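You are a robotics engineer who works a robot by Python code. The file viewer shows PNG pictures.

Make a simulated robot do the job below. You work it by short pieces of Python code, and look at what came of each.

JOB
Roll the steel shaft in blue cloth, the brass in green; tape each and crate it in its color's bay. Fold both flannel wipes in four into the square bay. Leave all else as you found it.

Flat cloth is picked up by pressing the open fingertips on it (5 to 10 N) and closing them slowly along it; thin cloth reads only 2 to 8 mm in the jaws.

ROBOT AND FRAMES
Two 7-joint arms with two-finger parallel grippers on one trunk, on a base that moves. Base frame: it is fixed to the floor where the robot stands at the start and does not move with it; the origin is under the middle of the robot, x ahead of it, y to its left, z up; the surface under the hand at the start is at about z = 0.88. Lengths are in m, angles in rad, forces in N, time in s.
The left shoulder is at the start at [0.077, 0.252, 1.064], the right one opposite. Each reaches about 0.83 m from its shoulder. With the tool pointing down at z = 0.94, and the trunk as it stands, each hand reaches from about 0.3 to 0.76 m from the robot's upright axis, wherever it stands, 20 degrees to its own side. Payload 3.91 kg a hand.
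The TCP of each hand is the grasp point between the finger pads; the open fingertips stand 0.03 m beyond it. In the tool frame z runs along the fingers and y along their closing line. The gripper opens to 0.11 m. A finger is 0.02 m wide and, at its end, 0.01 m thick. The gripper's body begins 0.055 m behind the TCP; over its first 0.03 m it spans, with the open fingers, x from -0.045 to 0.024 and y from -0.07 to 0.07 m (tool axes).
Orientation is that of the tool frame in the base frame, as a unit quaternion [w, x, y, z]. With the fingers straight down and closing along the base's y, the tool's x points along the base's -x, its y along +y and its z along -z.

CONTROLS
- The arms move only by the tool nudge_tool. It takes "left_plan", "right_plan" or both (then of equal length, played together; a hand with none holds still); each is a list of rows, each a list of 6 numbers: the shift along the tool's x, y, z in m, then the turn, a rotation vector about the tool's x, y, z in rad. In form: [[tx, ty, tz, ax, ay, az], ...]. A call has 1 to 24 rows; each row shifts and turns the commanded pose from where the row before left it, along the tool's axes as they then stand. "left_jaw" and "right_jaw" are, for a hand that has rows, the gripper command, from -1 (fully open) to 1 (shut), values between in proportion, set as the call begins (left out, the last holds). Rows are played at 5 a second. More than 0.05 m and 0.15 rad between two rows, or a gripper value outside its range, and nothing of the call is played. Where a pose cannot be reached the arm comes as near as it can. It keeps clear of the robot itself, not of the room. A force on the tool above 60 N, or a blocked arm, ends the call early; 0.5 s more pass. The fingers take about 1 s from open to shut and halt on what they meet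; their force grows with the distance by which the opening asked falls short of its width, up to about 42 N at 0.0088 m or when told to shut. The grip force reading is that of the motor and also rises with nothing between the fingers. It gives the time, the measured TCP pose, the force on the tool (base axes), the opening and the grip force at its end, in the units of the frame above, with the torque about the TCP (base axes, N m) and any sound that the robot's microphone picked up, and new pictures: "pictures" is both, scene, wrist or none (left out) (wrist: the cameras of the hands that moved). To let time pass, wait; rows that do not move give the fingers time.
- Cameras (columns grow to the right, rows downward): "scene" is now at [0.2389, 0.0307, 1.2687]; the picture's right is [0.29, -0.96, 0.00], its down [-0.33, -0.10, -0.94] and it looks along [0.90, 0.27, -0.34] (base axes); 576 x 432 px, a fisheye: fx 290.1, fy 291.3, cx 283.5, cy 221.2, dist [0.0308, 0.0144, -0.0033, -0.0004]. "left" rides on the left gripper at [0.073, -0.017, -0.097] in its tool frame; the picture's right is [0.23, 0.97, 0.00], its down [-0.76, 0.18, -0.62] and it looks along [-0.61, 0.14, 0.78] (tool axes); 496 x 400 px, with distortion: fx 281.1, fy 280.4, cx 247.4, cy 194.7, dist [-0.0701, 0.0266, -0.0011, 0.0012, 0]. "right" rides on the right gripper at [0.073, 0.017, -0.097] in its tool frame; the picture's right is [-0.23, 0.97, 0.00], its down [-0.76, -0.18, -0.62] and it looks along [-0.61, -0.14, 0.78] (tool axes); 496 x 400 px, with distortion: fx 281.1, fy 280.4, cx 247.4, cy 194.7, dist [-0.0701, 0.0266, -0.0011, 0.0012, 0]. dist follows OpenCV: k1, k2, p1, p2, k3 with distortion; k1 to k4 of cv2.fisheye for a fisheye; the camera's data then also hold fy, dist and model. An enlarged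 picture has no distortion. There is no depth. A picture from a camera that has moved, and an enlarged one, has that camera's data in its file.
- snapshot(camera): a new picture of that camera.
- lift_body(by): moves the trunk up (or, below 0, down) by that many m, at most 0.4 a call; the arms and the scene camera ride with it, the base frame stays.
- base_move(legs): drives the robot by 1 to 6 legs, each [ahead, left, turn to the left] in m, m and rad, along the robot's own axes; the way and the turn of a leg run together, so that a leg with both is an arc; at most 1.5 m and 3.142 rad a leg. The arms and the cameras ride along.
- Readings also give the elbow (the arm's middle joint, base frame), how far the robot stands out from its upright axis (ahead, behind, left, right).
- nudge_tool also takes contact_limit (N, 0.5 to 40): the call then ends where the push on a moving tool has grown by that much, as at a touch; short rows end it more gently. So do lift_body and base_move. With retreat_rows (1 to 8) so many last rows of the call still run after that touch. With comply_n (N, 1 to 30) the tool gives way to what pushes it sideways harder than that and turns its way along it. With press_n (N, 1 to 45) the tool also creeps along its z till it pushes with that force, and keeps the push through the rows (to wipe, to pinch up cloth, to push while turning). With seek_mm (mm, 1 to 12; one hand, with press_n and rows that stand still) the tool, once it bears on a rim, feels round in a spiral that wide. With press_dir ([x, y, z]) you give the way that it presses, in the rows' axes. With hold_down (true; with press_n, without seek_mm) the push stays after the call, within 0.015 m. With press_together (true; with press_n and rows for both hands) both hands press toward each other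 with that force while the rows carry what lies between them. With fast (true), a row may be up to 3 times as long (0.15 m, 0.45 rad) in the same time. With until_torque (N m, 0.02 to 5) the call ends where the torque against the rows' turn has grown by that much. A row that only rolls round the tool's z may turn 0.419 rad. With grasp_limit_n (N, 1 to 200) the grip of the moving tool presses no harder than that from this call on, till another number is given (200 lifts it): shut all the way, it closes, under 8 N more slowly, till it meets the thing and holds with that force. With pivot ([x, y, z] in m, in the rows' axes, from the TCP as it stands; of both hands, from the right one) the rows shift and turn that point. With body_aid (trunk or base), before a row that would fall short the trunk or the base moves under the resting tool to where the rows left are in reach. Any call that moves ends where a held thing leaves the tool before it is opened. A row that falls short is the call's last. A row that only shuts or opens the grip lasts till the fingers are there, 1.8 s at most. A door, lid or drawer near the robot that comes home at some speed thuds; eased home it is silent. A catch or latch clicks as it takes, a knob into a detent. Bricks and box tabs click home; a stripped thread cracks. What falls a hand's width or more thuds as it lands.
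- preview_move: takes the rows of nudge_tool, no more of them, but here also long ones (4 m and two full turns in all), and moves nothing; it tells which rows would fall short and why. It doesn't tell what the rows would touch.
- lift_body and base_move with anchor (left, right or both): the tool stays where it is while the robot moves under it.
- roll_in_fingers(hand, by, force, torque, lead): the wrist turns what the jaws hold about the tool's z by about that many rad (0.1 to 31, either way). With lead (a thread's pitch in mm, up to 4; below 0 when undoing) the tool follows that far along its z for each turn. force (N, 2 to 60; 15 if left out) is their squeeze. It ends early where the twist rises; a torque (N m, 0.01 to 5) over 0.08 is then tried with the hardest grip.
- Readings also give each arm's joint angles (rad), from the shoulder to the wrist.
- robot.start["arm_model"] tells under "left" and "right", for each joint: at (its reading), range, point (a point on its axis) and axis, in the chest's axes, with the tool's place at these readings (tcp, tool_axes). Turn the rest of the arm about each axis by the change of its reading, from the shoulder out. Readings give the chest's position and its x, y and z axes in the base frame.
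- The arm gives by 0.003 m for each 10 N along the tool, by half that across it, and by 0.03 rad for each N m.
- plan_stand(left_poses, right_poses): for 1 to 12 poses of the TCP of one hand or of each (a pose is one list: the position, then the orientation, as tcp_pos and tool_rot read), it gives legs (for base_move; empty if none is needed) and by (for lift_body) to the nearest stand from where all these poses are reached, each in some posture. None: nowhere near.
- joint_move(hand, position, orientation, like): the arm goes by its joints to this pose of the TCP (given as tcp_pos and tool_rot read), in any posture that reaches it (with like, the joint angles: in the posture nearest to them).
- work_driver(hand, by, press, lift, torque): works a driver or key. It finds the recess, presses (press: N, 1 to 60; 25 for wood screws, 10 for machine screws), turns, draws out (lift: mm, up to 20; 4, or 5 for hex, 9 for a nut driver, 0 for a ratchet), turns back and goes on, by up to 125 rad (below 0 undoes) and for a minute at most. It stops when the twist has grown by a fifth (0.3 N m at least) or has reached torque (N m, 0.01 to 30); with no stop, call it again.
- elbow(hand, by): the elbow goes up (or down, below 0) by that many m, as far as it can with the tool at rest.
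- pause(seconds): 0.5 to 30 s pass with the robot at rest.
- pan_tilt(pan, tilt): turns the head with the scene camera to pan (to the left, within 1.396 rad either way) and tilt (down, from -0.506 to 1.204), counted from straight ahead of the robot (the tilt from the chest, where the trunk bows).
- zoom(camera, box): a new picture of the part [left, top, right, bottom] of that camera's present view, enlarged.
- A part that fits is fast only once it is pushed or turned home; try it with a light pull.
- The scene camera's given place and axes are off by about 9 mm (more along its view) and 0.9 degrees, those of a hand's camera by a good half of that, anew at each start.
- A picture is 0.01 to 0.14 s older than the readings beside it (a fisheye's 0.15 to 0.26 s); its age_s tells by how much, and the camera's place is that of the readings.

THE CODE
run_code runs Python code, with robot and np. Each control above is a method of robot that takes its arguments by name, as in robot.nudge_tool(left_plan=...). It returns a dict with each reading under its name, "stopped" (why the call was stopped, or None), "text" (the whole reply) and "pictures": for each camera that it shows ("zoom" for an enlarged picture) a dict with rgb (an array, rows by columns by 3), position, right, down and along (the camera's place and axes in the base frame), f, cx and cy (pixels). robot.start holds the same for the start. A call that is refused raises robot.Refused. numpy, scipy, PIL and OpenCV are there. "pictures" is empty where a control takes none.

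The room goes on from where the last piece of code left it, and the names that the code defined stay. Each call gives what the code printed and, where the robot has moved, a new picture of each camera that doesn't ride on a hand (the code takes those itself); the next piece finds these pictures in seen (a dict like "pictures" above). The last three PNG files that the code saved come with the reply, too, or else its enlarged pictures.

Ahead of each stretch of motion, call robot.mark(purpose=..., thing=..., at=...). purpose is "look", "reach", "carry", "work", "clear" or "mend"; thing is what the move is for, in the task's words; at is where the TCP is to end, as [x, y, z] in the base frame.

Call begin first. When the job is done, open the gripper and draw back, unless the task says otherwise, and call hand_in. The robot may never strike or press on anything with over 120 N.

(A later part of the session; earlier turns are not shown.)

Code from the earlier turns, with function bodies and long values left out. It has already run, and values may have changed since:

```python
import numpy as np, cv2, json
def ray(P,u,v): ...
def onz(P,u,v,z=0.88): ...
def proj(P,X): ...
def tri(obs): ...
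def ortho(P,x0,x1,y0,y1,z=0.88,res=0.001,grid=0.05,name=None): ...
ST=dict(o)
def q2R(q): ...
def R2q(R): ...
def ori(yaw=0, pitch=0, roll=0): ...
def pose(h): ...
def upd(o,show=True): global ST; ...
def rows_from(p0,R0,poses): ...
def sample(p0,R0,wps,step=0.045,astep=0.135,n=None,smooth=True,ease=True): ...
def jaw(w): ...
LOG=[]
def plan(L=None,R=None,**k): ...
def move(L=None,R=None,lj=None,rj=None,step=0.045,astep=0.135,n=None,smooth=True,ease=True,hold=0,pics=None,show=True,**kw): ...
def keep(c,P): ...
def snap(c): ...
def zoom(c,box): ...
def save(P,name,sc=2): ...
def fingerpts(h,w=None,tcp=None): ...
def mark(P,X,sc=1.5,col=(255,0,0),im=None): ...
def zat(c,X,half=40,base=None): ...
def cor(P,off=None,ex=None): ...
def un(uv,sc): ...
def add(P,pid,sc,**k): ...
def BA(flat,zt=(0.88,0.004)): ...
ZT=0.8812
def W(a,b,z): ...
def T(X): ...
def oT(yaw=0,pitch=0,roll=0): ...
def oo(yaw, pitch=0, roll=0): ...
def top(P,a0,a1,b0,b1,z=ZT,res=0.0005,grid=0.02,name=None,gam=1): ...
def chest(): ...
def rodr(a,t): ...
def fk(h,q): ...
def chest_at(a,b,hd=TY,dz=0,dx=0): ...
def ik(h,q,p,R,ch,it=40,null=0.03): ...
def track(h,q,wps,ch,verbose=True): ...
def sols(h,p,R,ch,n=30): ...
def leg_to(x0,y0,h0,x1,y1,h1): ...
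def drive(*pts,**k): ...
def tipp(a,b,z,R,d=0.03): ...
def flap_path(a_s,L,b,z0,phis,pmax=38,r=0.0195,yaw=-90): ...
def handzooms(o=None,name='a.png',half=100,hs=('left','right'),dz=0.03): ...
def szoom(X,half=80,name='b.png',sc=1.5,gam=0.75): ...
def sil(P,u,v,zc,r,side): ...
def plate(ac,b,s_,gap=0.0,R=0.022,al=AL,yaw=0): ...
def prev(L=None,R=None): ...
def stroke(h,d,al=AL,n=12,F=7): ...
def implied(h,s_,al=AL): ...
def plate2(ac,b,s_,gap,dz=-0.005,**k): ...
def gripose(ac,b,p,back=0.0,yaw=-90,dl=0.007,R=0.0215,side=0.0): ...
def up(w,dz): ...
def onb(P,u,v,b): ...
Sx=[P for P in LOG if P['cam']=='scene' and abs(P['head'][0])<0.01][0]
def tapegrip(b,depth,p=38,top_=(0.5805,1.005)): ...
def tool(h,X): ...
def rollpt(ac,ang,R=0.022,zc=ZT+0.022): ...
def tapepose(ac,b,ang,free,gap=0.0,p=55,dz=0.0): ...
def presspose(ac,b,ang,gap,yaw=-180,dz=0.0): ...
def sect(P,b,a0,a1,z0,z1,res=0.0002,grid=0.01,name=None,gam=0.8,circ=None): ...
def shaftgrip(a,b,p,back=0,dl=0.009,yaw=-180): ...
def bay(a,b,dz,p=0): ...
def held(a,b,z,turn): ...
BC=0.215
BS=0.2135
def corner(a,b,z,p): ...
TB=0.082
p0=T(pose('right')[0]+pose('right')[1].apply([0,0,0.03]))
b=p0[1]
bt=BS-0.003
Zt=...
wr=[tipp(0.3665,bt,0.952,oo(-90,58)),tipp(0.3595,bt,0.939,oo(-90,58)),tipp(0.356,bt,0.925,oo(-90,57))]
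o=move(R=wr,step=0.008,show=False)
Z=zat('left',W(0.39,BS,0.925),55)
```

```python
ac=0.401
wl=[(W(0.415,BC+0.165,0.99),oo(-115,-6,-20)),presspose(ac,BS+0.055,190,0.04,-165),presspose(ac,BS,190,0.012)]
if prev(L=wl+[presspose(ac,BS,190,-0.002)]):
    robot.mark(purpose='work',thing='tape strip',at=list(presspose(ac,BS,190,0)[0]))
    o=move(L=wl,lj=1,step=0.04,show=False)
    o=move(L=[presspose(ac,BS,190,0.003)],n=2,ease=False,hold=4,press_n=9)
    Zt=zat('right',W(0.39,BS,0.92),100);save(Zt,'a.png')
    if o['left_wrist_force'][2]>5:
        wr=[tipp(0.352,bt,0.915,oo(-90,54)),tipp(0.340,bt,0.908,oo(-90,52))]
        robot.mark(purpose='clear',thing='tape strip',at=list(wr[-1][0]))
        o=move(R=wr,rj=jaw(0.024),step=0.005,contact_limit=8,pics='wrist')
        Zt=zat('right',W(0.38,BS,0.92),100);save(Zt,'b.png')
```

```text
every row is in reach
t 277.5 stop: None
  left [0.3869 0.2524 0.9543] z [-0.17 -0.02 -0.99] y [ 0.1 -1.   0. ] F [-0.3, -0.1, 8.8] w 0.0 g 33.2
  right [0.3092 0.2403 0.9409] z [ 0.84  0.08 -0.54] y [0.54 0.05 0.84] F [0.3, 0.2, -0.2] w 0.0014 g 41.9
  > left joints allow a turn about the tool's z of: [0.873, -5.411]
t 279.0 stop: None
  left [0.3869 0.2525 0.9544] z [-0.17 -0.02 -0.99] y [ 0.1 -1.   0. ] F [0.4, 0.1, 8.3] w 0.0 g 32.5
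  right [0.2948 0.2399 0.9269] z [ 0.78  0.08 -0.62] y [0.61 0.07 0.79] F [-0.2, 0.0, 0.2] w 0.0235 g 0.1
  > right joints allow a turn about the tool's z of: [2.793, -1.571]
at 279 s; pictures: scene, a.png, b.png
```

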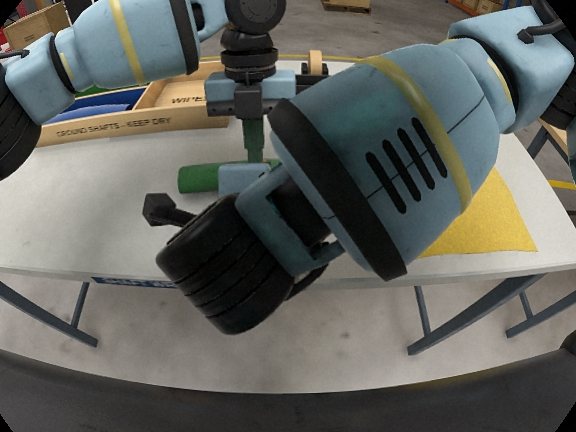

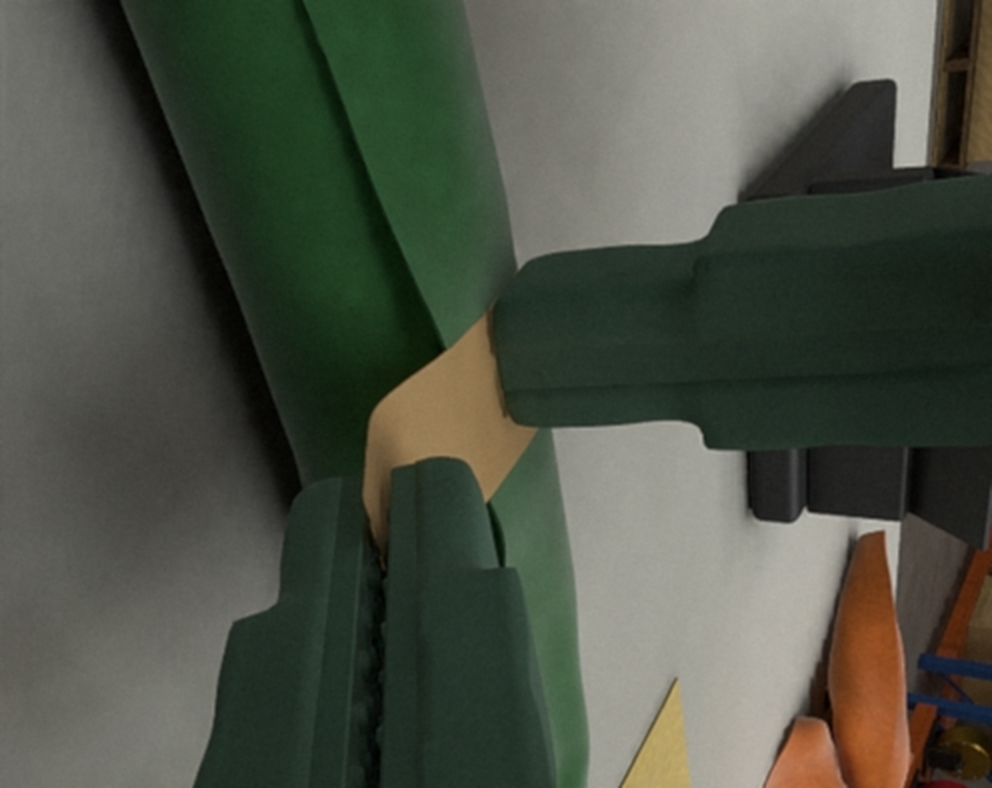

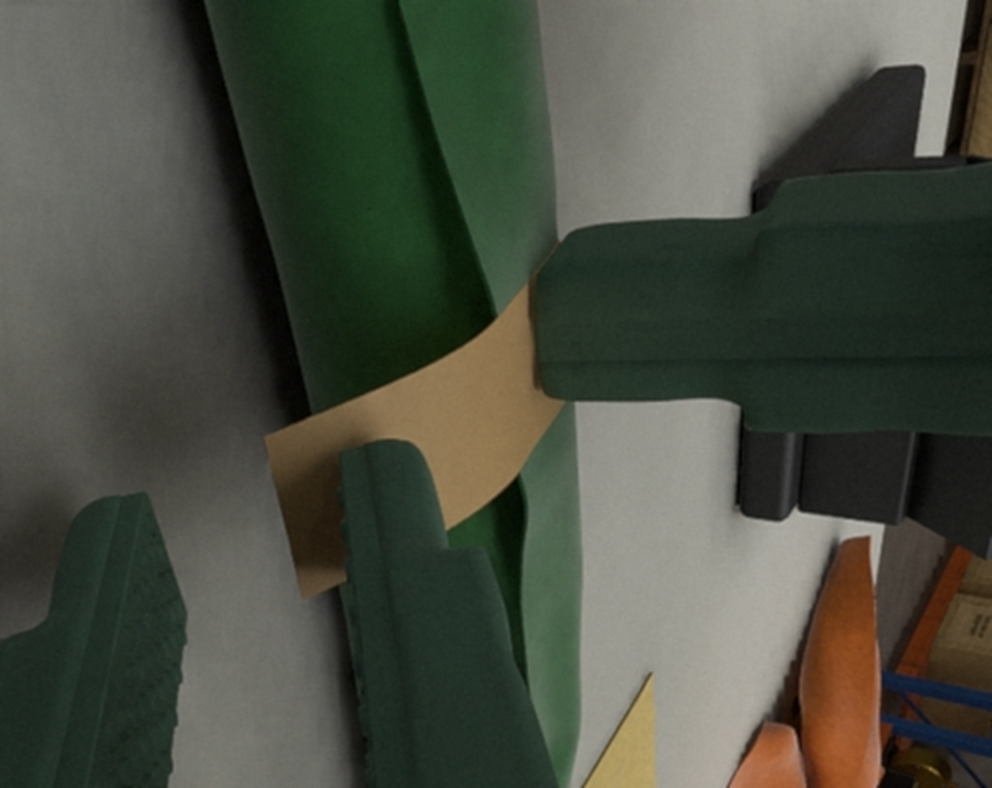

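```python
pr,Rr=pose('right')
wr=[(pr+Rr.apply([0,0.004,-0.02]),Rr),(W(0.322,BS,0.975),oo(-135,56)),(W(0.355,BS,0.965),oo(-175,66)),plate2(0.399,BS,0.003,0.012)]
wl=[presspose(ac,BS,190,0.012),presspose(ac,BS+0.045,190,0.045,-165),(W(0.42,BC+0.155,0.99),oo(-115,-5,-22)),(W(0.42,BC+0.235,0.965),oo(-90,0,-35))]
if prev(L=wl,R=wr):
    robot.mark(purpose='reach',thing='tape strip',at=list(wr[-1][0]))
    o=move(L=wl[:2],R=wr[:1],step=0.025,show=False)
    o=move(L=wl[2:],R=wr[1:],lj=jaw(0.10),rj=1,step=0.04)
    Z=zat('left',W(0.39,BS,0.92),60);sect(Z,BS,0.33,0.47,0.875,0.98,res=0.00015,name='a.png',circ=(0.399,ZT+0.022,0.022))
```

```text
every row is in reach
t 284.0 stop: None
  left [0.3754 0.4886 0.9644] z [ 0.05 -0.57 -0.82] y [ 1.   0.1 -0. ] F [-0.2, 0.2, 0.1] w 0.0998 g 0.0
  right [0.3678 0.2497 0.9485] z [ 0.92  0.09 -0.38] y [ 0.1 -1.  -0. ] F [-0.1, -0.2, -0.1] w 0.0 g 28.7
  > left joints allow a turn about the tool's z of: [2.094, -4.363]
  > right joints allow a turn about the tool's z of: [1.222, -1.571]
at 284 s; pictures: scene, a.png
```

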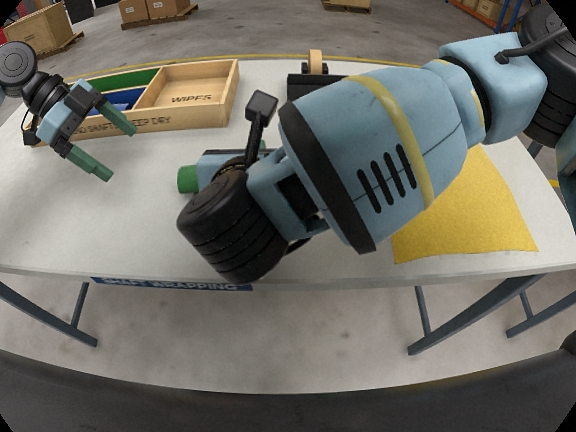

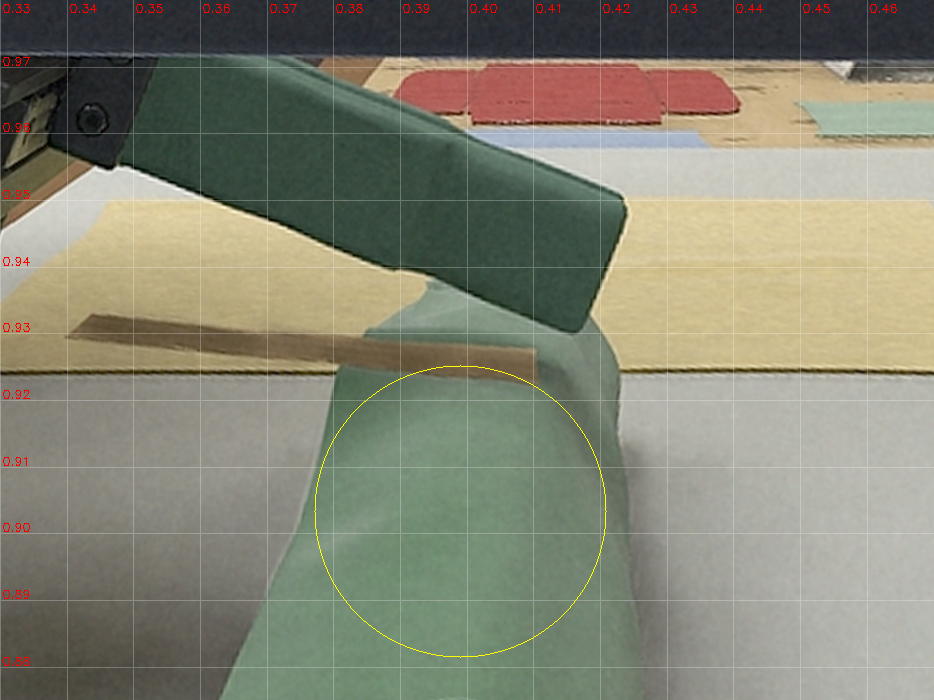

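```python
ac=0.4005
robot.mark(purpose='work',thing='tape strip',at=list(plate2(ac+0.049,BS,0.05,0)[0]))
o=move(R=[plate2(ac,BS,0.002,0.001)],n=3,ease=False,hold=3,press_n=12,press_dir=[-1,0,0],show=False);implied('right',0.002)
if o['right_wrist_force'][2]>6:
    o=stroke('right',0.049,n=14,F=12);implied('right',0.051)
    Z=zat('left',W(0.45,BS,0.92),60);sect(Z,BS,0.38,0.54,0.875,0.98,res=0.00015,name='b.png',circ=(0.449,ZT+0.022,0.022))
    o=move(R=[plate2(0.448,BS,0.049,0.010),plate2(0.448,BS,0.025,0.013),plate2(0.447,BS,0.005,0.009)],step=0.02,show=False)
Z=zat('left',W(0.45,BS+0.03,0.91),75);sect(Z,BS,0.38,0.54,0.85,0.97,res=0.00015,name='a.png',circ=(0.447,ZT+0.022,0.022))
Zt=zat('right',W(0.46,BS,0.92),150);save(Zt,'c.png')
```

```text
implied roll centre a 0.4000 R 0.0191
t 288.6 stop: None
  left [0.3753 0.4888 0.9649] z [ 0.05 -0.57 -0.82] y [ 1.   0.1 -0. ] F [-0.2, 0.1, 0.2] w 0.0998 g 0.1
  right [0.4567 0.2597 0.9194] z [ 0.92  0.08 -0.37] y [ 0.09 -1.    0.  ] F [2.7, 2.7, 14.5] w 0.0 g 28.8
  > right joints allow a turn about the tool's z of: [1.222, -1.571]
implied roll centre a 0.4491 R 0.0191
at 290 s; pictures: scene, b.png, a.png, c.png
```

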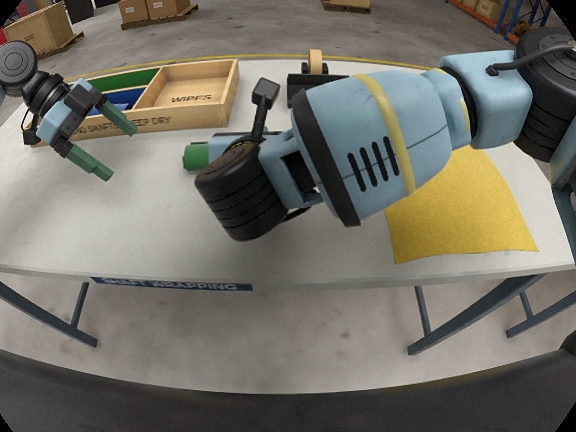

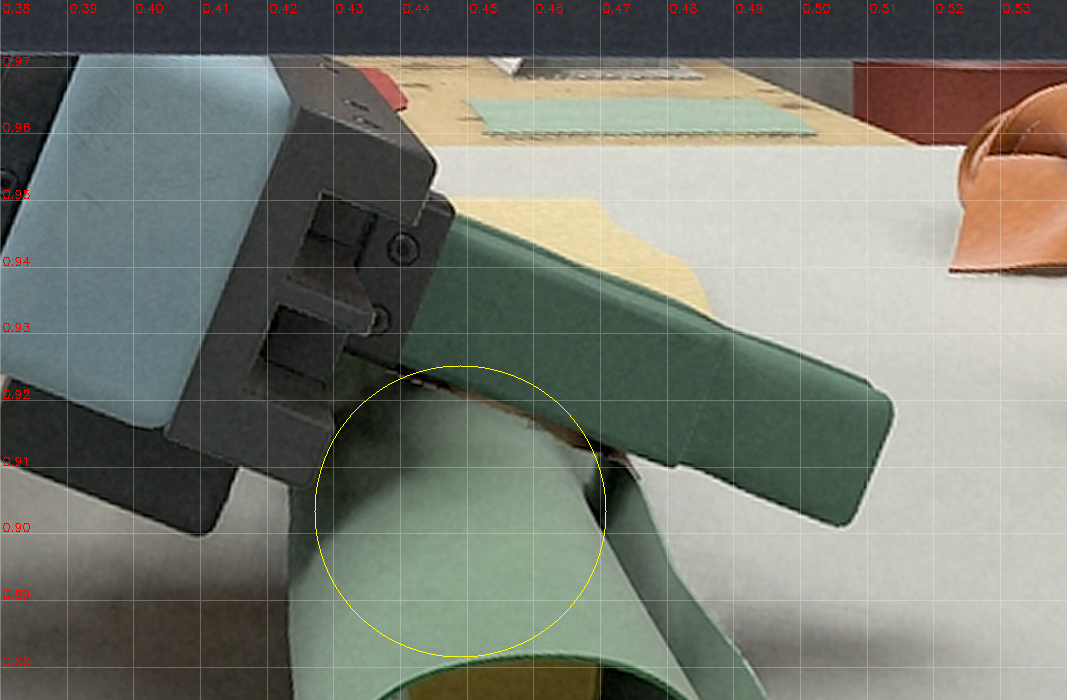

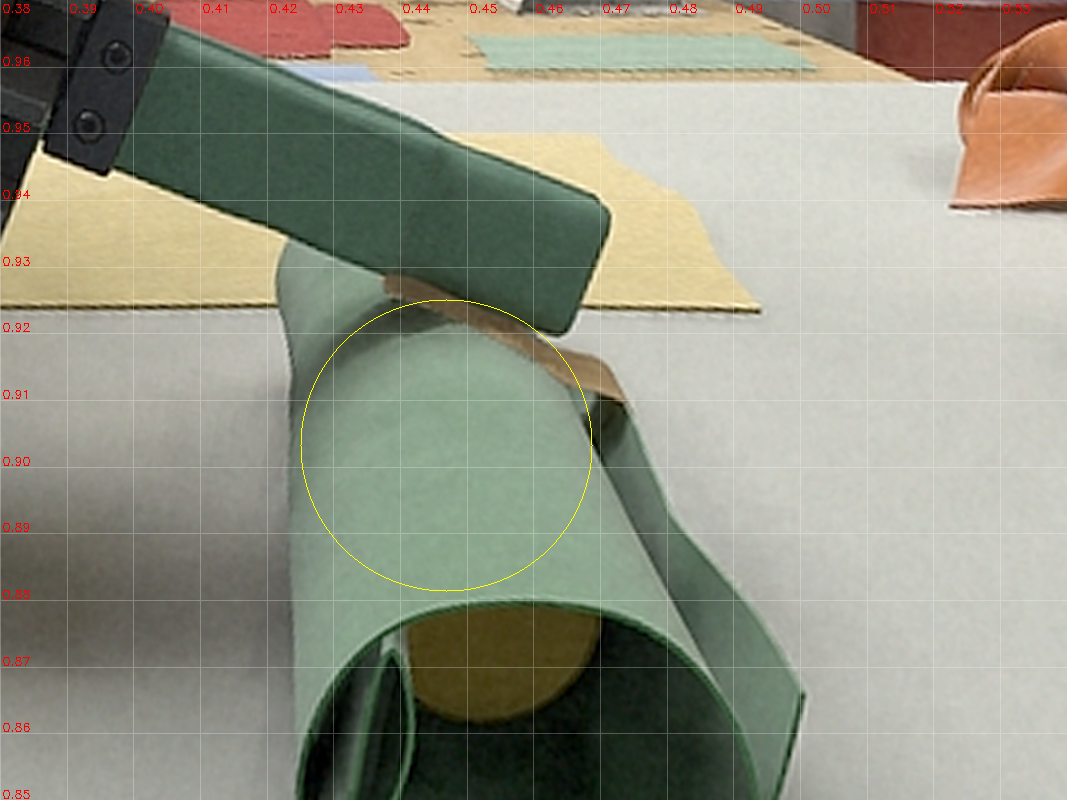

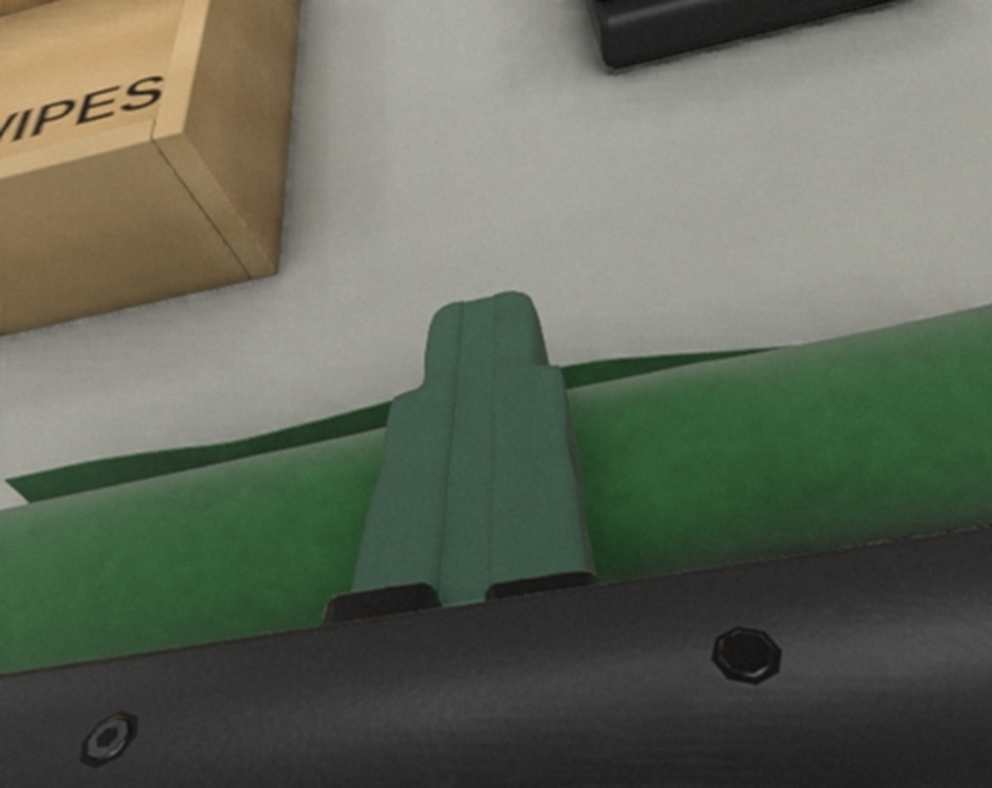

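```python
ac=0.4465
robot.mark(purpose='work',thing='tape strip',at=list(plate2(ac+0.048,BS,0.05,0)[0]))
o=move(R=[plate2(ac,BS,0.002,0.001)],n=2,ease=False,hold=2,press_n=12,press_dir=[-1,0,0],show=False);implied('right',0.002)
if o['right_wrist_force'][2]>6:
    o=stroke('right',0.047,n=13,F=12);implied('right',0.049)
Z=zat('left',W(0.49,BS+0.03,0.91),75);sect(Z,BS,0.42,0.58,0.85,0.97,res=0.00015,name='a.png',circ=(0.493,ZT+0.022,0.022))
```

```text
implied roll centre a 0.4470 R 0.0189
t 293.8 stop: None
  left [0.3753 0.4886 0.9649] z [ 0.05 -0.57 -0.82] y [ 1.   0.1 -0. ] F [-0.1, -0.3, 0.4] w 0.0998 g 0.1
  right [0.4974 0.265  0.9212] z [ 0.92  0.09 -0.37] y [ 0.1 -1.   0. ] F [3.2, 2.2, 14.4] w 0.0 g 28.5
  > right joints allow a turn about the tool's z of: [1.222, -1.571]
implied roll centre a 0.4918 R 0.0196
at 295 s; pictures: scene, a.png
```

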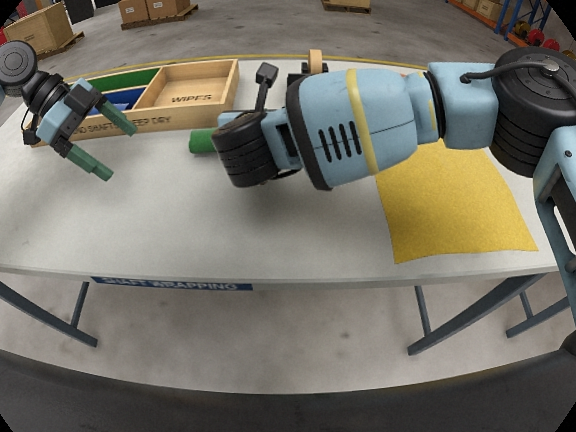

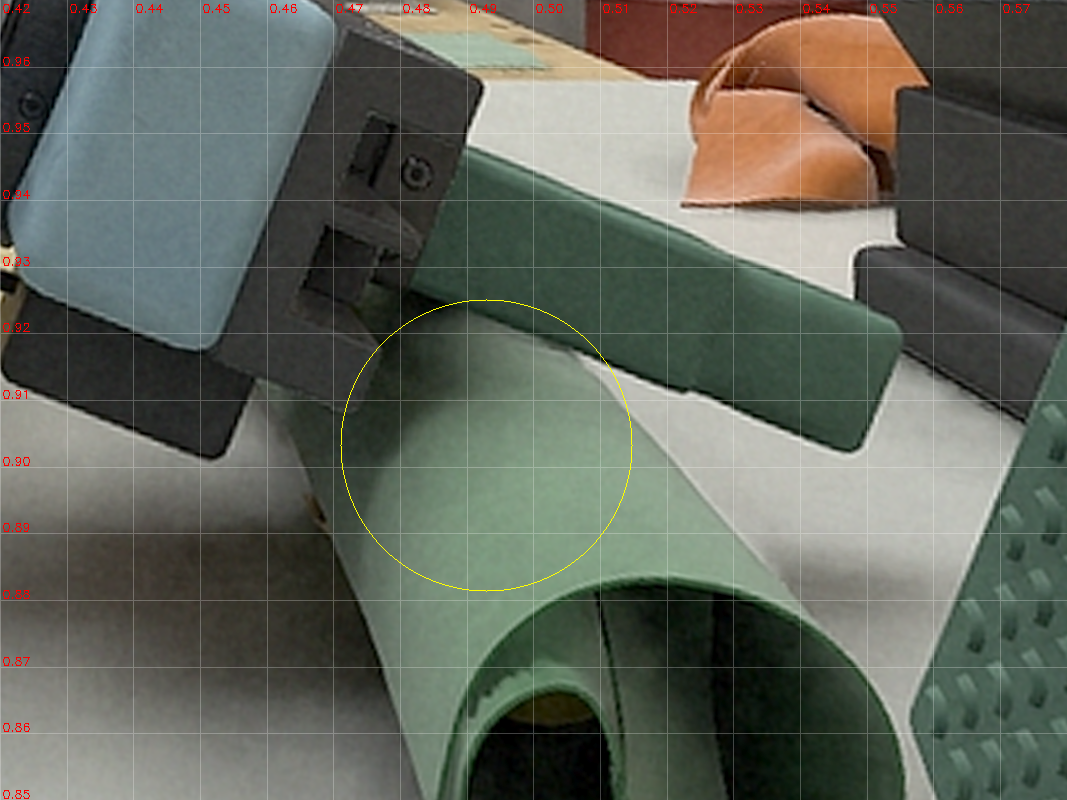

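```python
for P,uvs in((Sx,[(157,355),(471,345),(24,280),(550,327)]),([P for P in LOG if P['cam']=='scene' and not P.get('zoom') and abs(T([*P['base'][:2],0])[1]-0.186)<0.01][0],[(96,345),(409,353),(507,335)])):
    print([T(onz(cor(P),u,v,0.0)).round(2) for u,v in uvs])
wr=[plate2(0.49,BS,0.047,0.016),(W(0.45,BC-0.07,0.985),oo(-175,60)),(W(0.40,BC-0.2,1.02),oo(-140,30)),(W(0.38,BC-0.25,1.04),oo(-120,15))]
wl=[(W(0.43,BC+0.205,0.98),oo(-90,4,-28)),(W(0.46,BC+0.085,0.99),oo(-90,8,-6)),gripose(0.491,BS,8,0.04)]
if prev(L=wl,R=wr):
    robot.mark(purpose='reach',thing='taped green roll',at=list(gripose(0.491,BS,8)[0]))
    o=move(R=wr[:1],show=False,n=1)
    o=move(L=wl,R=wr[1:],lj=jaw(0.058),rj=jaw(0.03),pics='wrist',step=0.04)
    save(o['pictures']['left'],'a.png');Z=szoom(W(0.49,BS,0.91),80)
    top(o['pictures']['left'],0.42,0.58,BC-0.075,BC+0.145,z=ZT+0.0215,res=0.0003,grid=0.01,name='c.png')
```

```text
[array([0.27, 1.03, 0.  ]), array([ 0.28, -0.37,  0.  ]), array([0.55, 2.  , 0.  ]), array([ 0.28, -0.93,  0.  ])]
[array([0.27, 1.03, 0.  ]), array([ 0.28, -0.36,  0.  ]), array([ 0.29, -0.92,  0.  ])]
every row is in reach
t 299.8 stop: None
  left [0.4591 0.2588 0.9658] z [ 0.14  0.02 -0.99] y [0.99 0.09 0.14] F [-0.3, 0.2, 0.3] w 0.0582 g 0.1
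  right [0.3825 0.001  1.0386] z [ 0.26  0.03 -0.97] y [ 0.88 -0.42  0.22] F [-0.2, 0.0, -0.3] w 0.0301 g 0.0
  > left joints allow a turn about the tool's z of: [2.443, -3.665]
  > right joints allow a turn about the tool's z of: [2.967, -2.967]
at 300 s; pictures: scene, a.png, b.png, c.png
```

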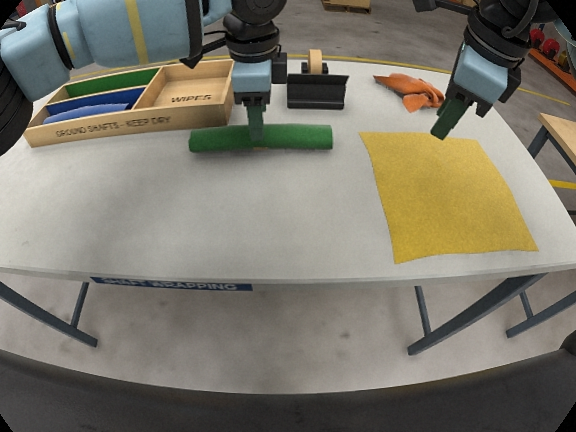

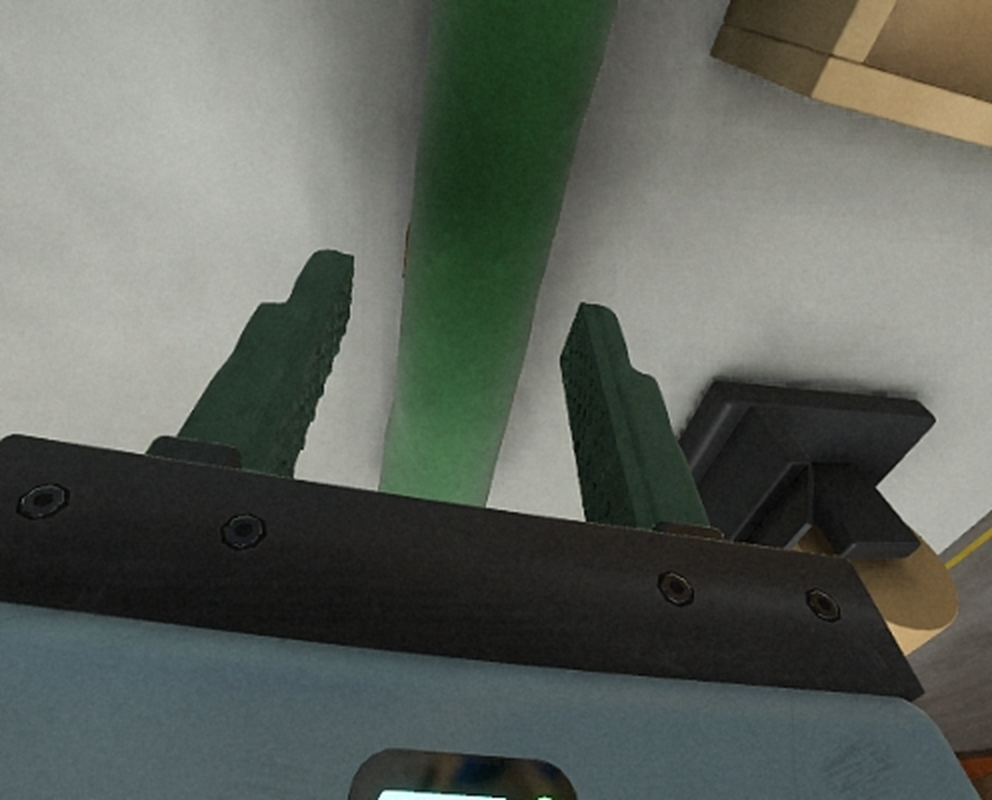

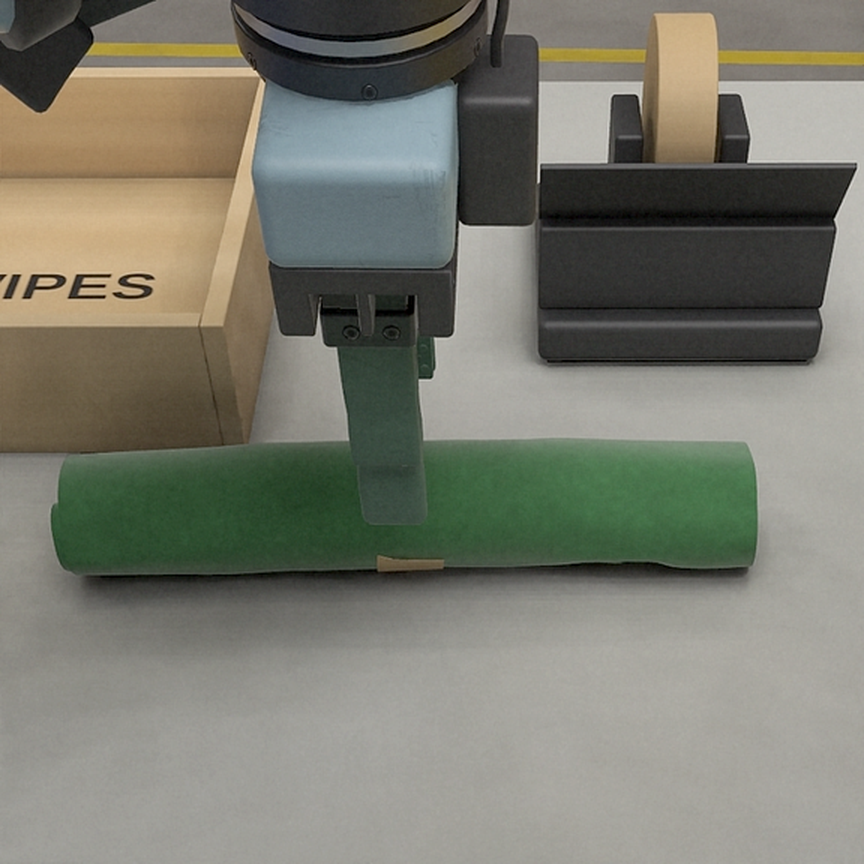

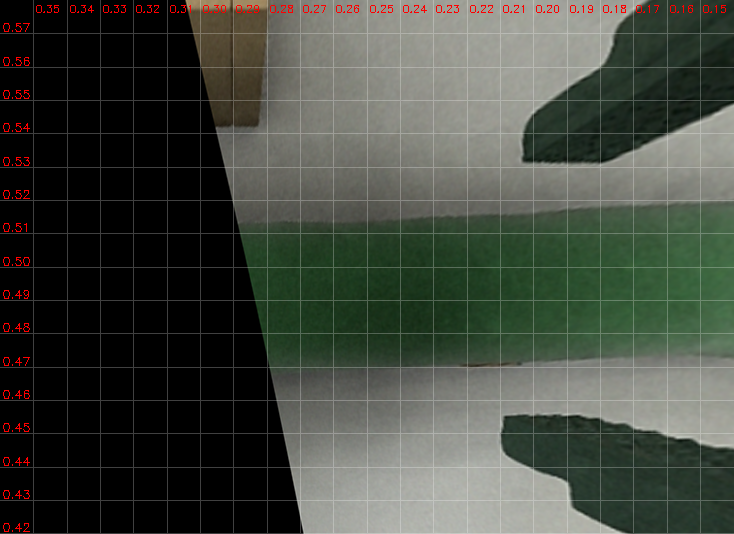

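```python
import inspect
print(ST.keys() if isinstance(ST,dict) else ST)
P=snap('scene'); save(P,'s.png',1.5)
Pl=snap('left'); save(Pl,'l.png',1.6)
print([ (h,np.round(T(pose(h)[0]),4)) for h in ['left','right']])
```

```text
dict_keys(['stopped', 'text', 'clock', 'left_tcp_pos', 'left_tool_rot', 'left_wrist_force', 'left_moment', 'left_gripper_width', 'left_grasp_force', 'left_joint angles', 'left_elbow', 'right_tcp_pos', 'right_tool_rot', 'right_wrist_force', 'right_moment', 'right_gripper_width', 'right_grasp_force', 'right_joint angles', 'right_elbow', 'trunk travel left (down, up)', 'robot x, y, heading', 'stands out', 'chest position', 'chest axes', 'head pan, tilt', 'cut short', 'pictures', "right joints allow a turn about the tool's z of", 'left_mean force', 'right_mean force', 'stopped in row 4 (right hand)', "left joints allow a turn about the tool's z of", 'right hand out of reach, approached as far as the arm can', 'stopped in row 5 (left hand)'])
[('left', array([0.4818, 0.2136, 0.9658])), ('right', array([ 0.3808, -0.0357,  1.0386]))]
at 300 s; pictures: s.png, l.png
```

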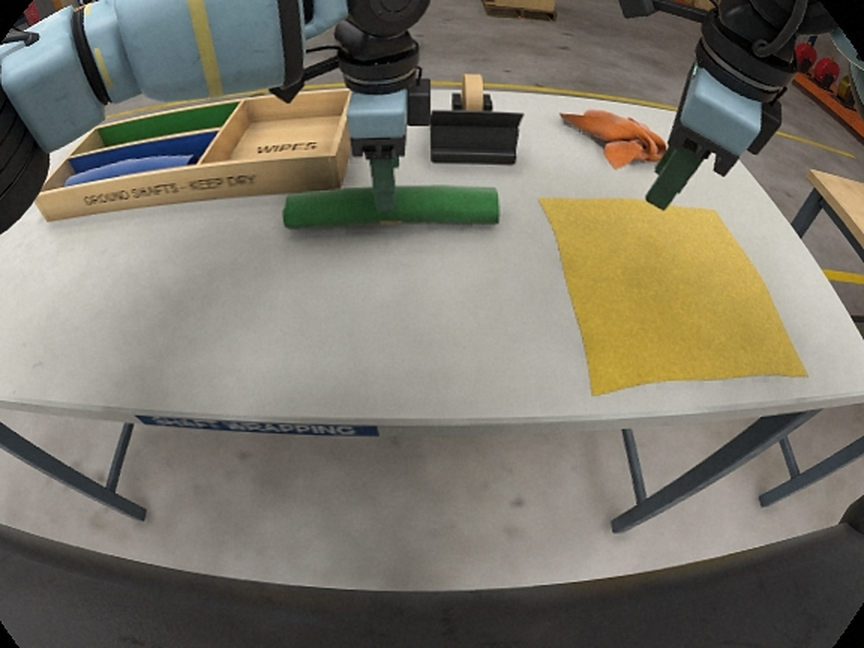

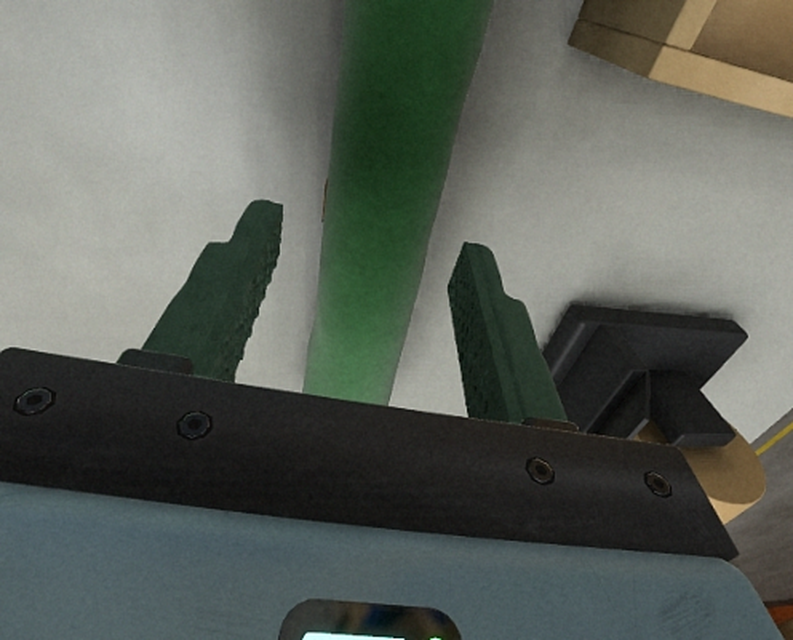

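```python
q0=ST['left_joint angles']
for st in [(0.0,0.38),(0.02,0.38),(0.0,0.42),(-0.02,0.38)]:
  for p in (4,8):
    print(st,p)
    ch=chest_at(*st)
    q,e,_=ik('left',q0,*up(gripose(st[0]+0.62,st[1]+0.03,8,dl=0.01),0.12),ch,it=60)
    track('left',q,[bay(0.726,0.637,0.10,p),bay(0.711,0.637,0.012,p)],ch)
Pl=snap('left')
top(Pl,0.44,0.56,0.12,0.36,z=ZT+0.0225,res=0.0003,grid=0.01,name='a.png');
P=snap('scene');top(P,0.44,0.80,0.0,0.85,z=ZT+0.0225,res=0.0008,grid=0.05,name='b.png');
```

```text
(0.0, 0.38) 4
left  [ 2.37  0.16 -1.63  0.31  1.65 -1.7  -1.41] err 0.010 marg 0.28 elb [0.4  0.61 1.14]
left  [ 2.24  0.33 -1.61  0.67  1.61 -1.59 -1.23] err 0.000 marg 0.42 elb [0.4  0.71 1.1 ]
(0.0, 0.38) 8
left  [ 2.38  0.2  -1.63  0.41  1.65 -1.65 -1.36] err 0.000 marg 0.36 elb [0.4  0.67 1.14]
left  [ 2.25  0.41 -1.62  0.83  1.6  -1.51 -1.15] err 0.000 marg 0.49 elb [0.39 0.74 1.1 ]
(0.02, 0.38) 4
left  [ 2.39  0.26 -1.67  0.52  1.71 -1.71 -1.31] err 0.000 marg 0.30 elb [0.41 0.69 1.15]
left  [ 2.27  0.43 -1.67  0.88  1.66 -1.56 -1.12] err 0.000 marg 0.45 elb [0.41 0.74 1.1 ]
(0.02, 0.38) 8
left  [ 2.4   0.36 -1.65  0.73  1.67 -1.64 -1.2 ] err 0.000 marg 0.37 elb [0.41 0.72 1.15]
left  [ 2.27  0.49 -1.65  1.01  1.61 -1.5  -1.06] err 0.000 marg 0.50 elb [0.4  0.76 1.1 ]
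(0.0, 0.42) 4
left  [ 2.37  0.1  -1.63  0.33  1.66 -1.7  -1.34] err 0.012 marg 0.30 elb [0.4  0.63 1.14]
left  [ 2.24  0.26 -1.6   0.66  1.61 -1.59 -1.17] err 0.001 marg 0.42 elb [0.4  0.73 1.1 ]
(0.0, 0.42) 8
left  [ 2.38  0.13 -1.63  0.38  1.65 -1.65 -1.32] err 0.000 marg 0.34 elb [0.4  0.68 1.14]
left  [ 2.25  0.34 -1.62  0.82  1.6  -1.51 -1.09] err 0.000 marg 0.49 elb [0.4  0.75 1.1 ]
(-0.02, 0.38) 4
left  [ 2.37  0.23 -1.61  0.46  1.64 -1.67 -1.34] err 0.027 marg 0.33 elb [0.38 0.61 1.14]
left  [ 2.23  0.1  -1.56  0.19  1.56 -1.59 -1.48] err 0.018 marg 0.15 elb [0.39 0.63 1.1 ]
(-0.02, 0.38) 8
left  [ 2.37  0.2  -1.6   0.4   1.61 -1.63 -1.37] err 0.022 marg 0.37 elb [0.38 0.61 1.14]
left  [ 2.23  0.29 -1.56  0.59  1.55 -1.53 -1.27] err 0.004 marg 0.48 elb [0.38 0.7  1.09]
at 300 s; pictures: a.png, b.png
```

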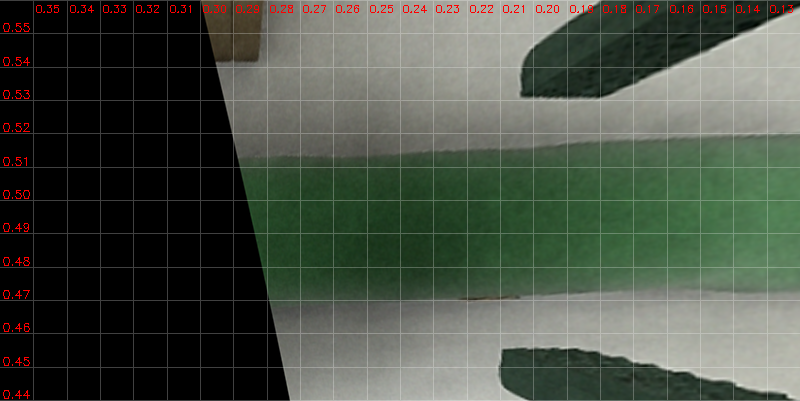

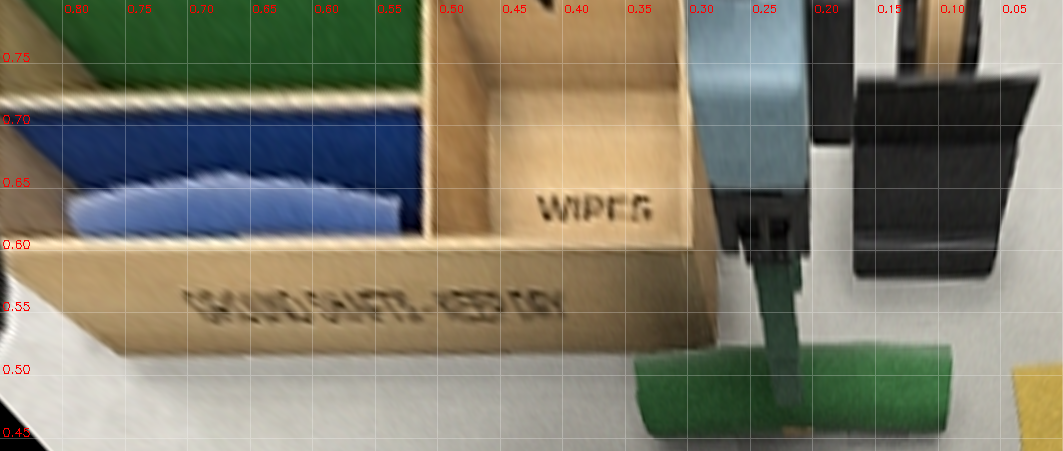

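```python
ac=0.4935
g=gripose(ac,BS,8,dl=0.010)
robot.mark(purpose='reach',thing='brass shaft rolled in green cloth',at=list(map(float,g[0])))
o=move(L=[gripose(ac,BS,8,0.028,dl=0.010),g],step=0.012,contact_limit=6,pics='wrist')
print(T(pose('left')[0]),T(g[0]))
if not o['stopped']:
    o=upd(robot.nudge_tool(left_plan=[[0.]*6],left_jaw=1,pictures='both'))
    for c,P in o['pictures'].items(): keep(c,P)
save(o['pictures']['left'],'l.png',1.5)
szoom(W(ac,BS,0.9),90,'b.png')
```

```text
t 301.9 stop: None
  left [0.4678 0.2591 0.9234] z [ 0.14  0.02 -0.99] y [0.98 0.1  0.14] F [-0.4, 0.2, 0.1] w 0.0582 g 0.0
  right [0.3828 0.0008 1.0386] z [ 0.26  0.03 -0.97] y [ 0.88 -0.42  0.22] F [-0.1, 0.1, 0.4] w 0.0301 g 0.0
  > left joints allow a turn about the tool's z of: [2.443, -3.84]
[0.4905 0.2131 0.9234] [0.4907 0.2135 0.9235]
t 303.1 stop: None
  left [0.468  0.2592 0.9234] z [ 0.14  0.02 -0.99] y [0.98 0.1  0.14] F [-0.2, 0.0, 0.2] w 0.0416 g 42.2
  right [0.3828 0.0008 1.0385] z [ 0.26  0.03 -0.97] y [ 0.88 -0.42  0.22] F [0.1, 0.0, 0.2] w 0.0301 g 0.0
  > left joints allow a turn about the tool's z of: [2.443, -3.84]
at 303 s; pictures: scene, l.png, b.png
```

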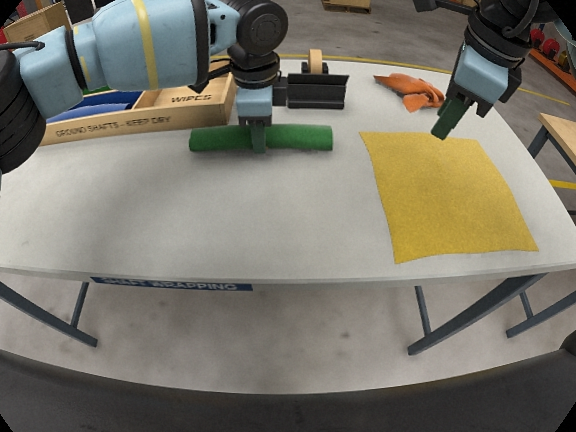

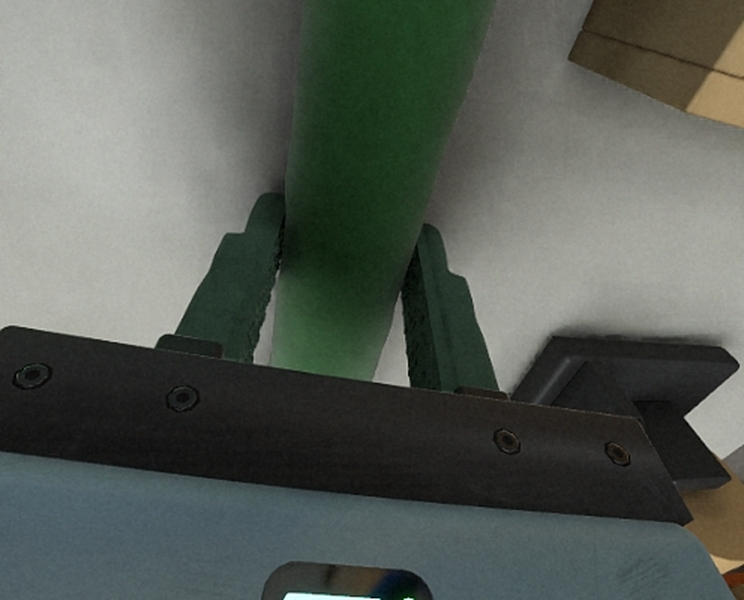

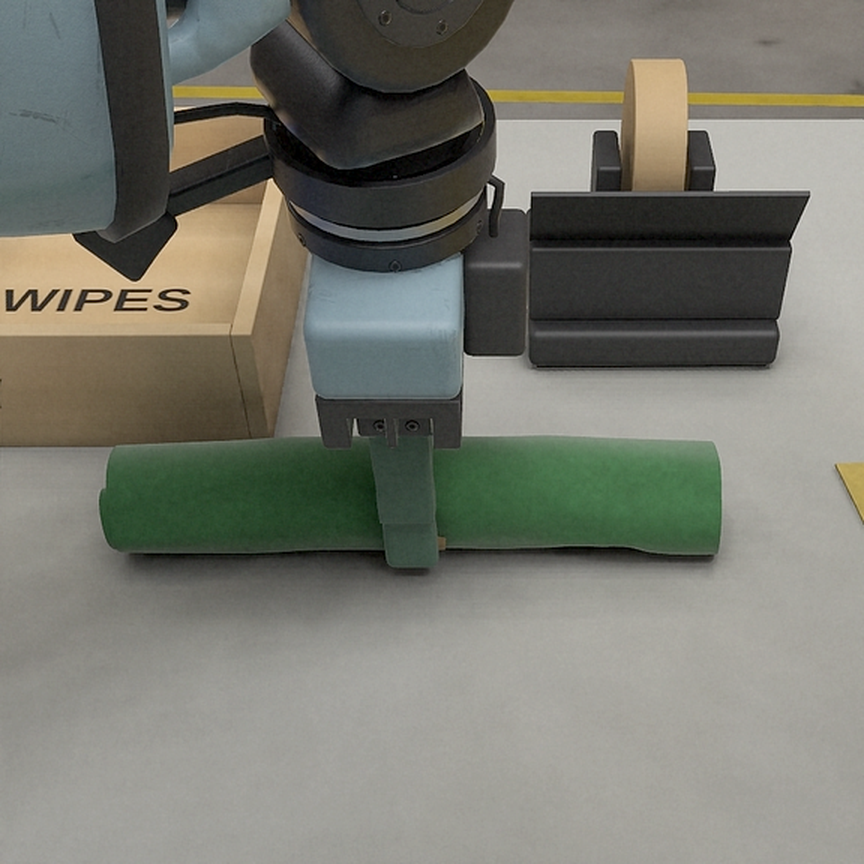

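```python
fin=bay(0.711,0.637,0.012,8)
robot.mark(purpose='carry',thing='brass shaft rolled in green cloth',at=list(map(float,fin[0])))
wp=[bay(ac,BS,0.03,8),bay(ac+0.002,BS+0.03,0.10,8),bay(0.53,0.33,0.115,8),bay(0.56,0.44,0.115,8)]
if prev(L=wp):
    o=move(L=wp,step=0.03,pics='wrist')
    print(o['left_moment'])
    save(o['pictures']['left'],'l.png',1.5)
    szoom(W(0.56,0.44,1.0),100,'b.png')
    Pr=snap('right');save(Pr,'r.png',1.5)
```

```text
every row is in reach
t 306.4 stop: None
  left [0.5131 0.4919 1.0375] z [ 0.14  0.01 -0.99] y [0.99 0.09 0.14] F [-0.1, 0.0, -11.2] w 0.0413 g 40.6
  right [0.3836 0.0012 1.0384] z [ 0.26  0.03 -0.97] y [ 0.88 -0.42  0.22] F [0.1, 0.1, -0.2] w 0.0301 g 0.1
  > left joints allow a turn about the tool's z of: [1.745, -4.189]
[0.03, 0.02, -0.01]
at 307 s; pictures: scene, l.png, b.png, r.png
```

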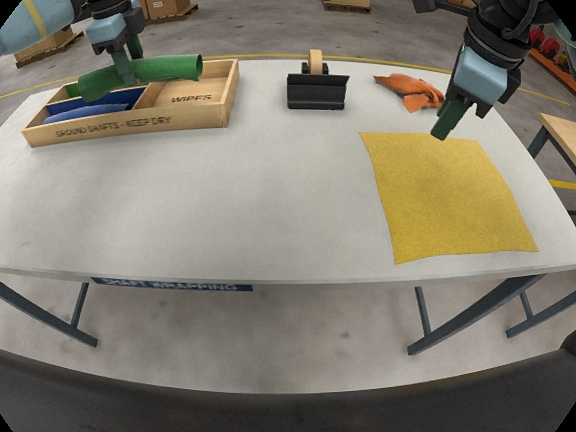

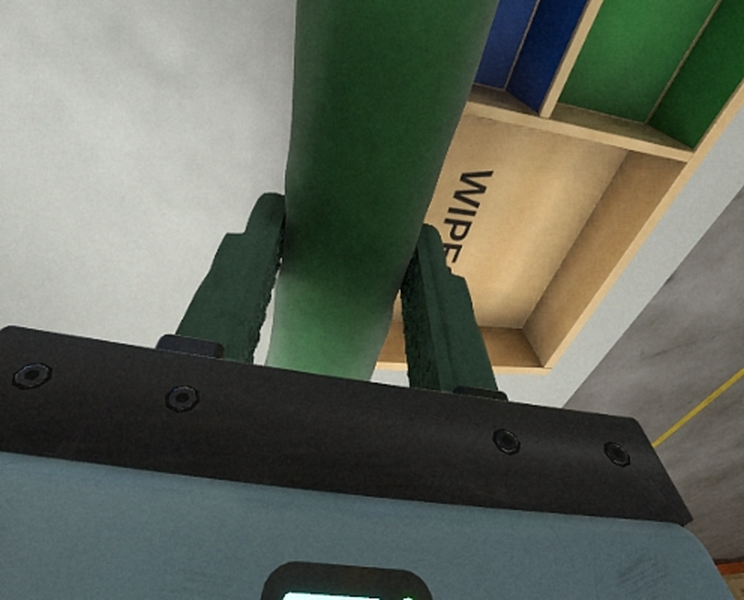

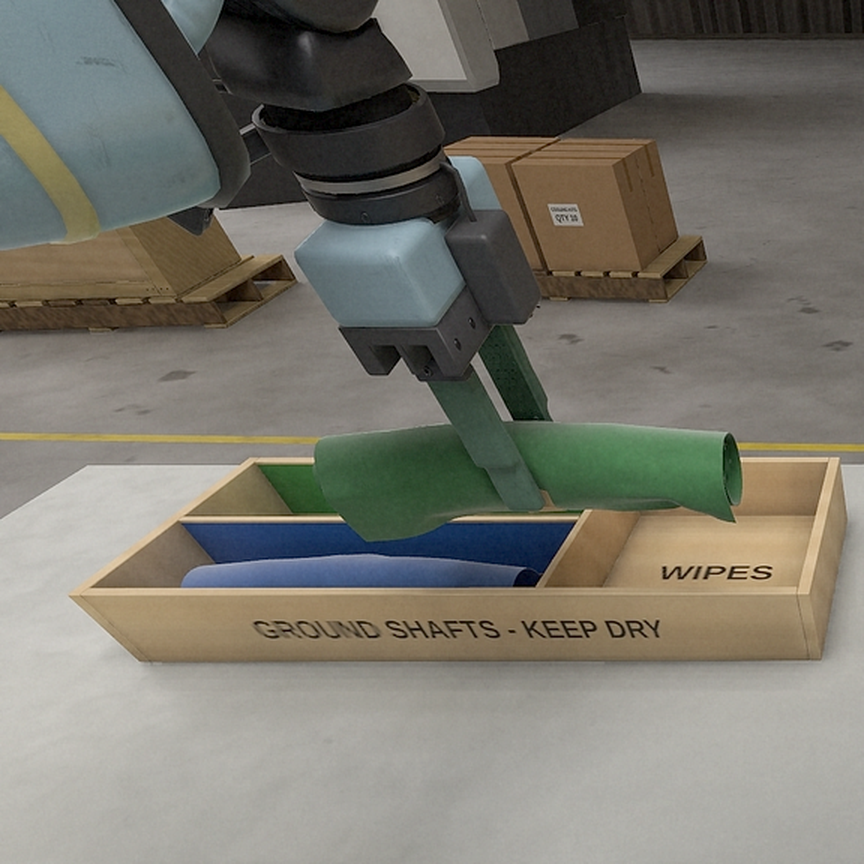

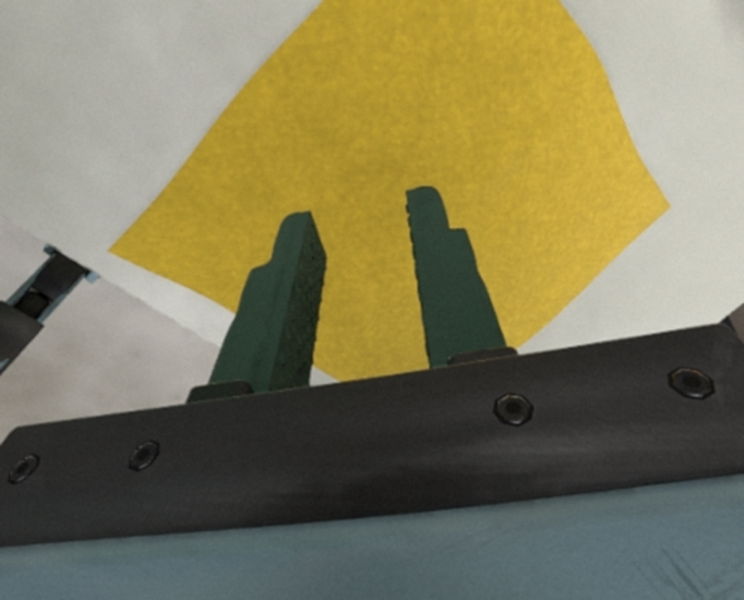

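```python
o=drive((0.012,0.38))
print(T(pose('left')[0]),T(pose('right')[0]))
Pl=snap('left');save(Pl,'l.png',1.5)
top(Pl,0.53,0.80,0.42,0.84,z=0.9335,res=0.0005,grid=0.02,name='a.png');
Pr=snap('right');save(Pr,'r.png',1.5)
```

```text
t 314.8 stop: None
  left [0.6331 0.696  1.0376] z [ 0.14  0.01 -0.99] y [0.99 0.09 0.14] F [-0.4, 0.2, -11.4] w 0.0413 g 40.6
  right [0.5013 0.2058 1.0384] z [ 0.26  0.03 -0.97] y [ 0.88 -0.43  0.22] F [0.3, 0.3, 0.1] w 0.0301 g 0.0
base [0.0119 0.3779 0.    ] 5.672282171795151
[0.6969 0.6321 1.0376] [0.5187 0.1568 1.0384]
at 315 s; pictures: scene, l.png, a.png, r.png
```

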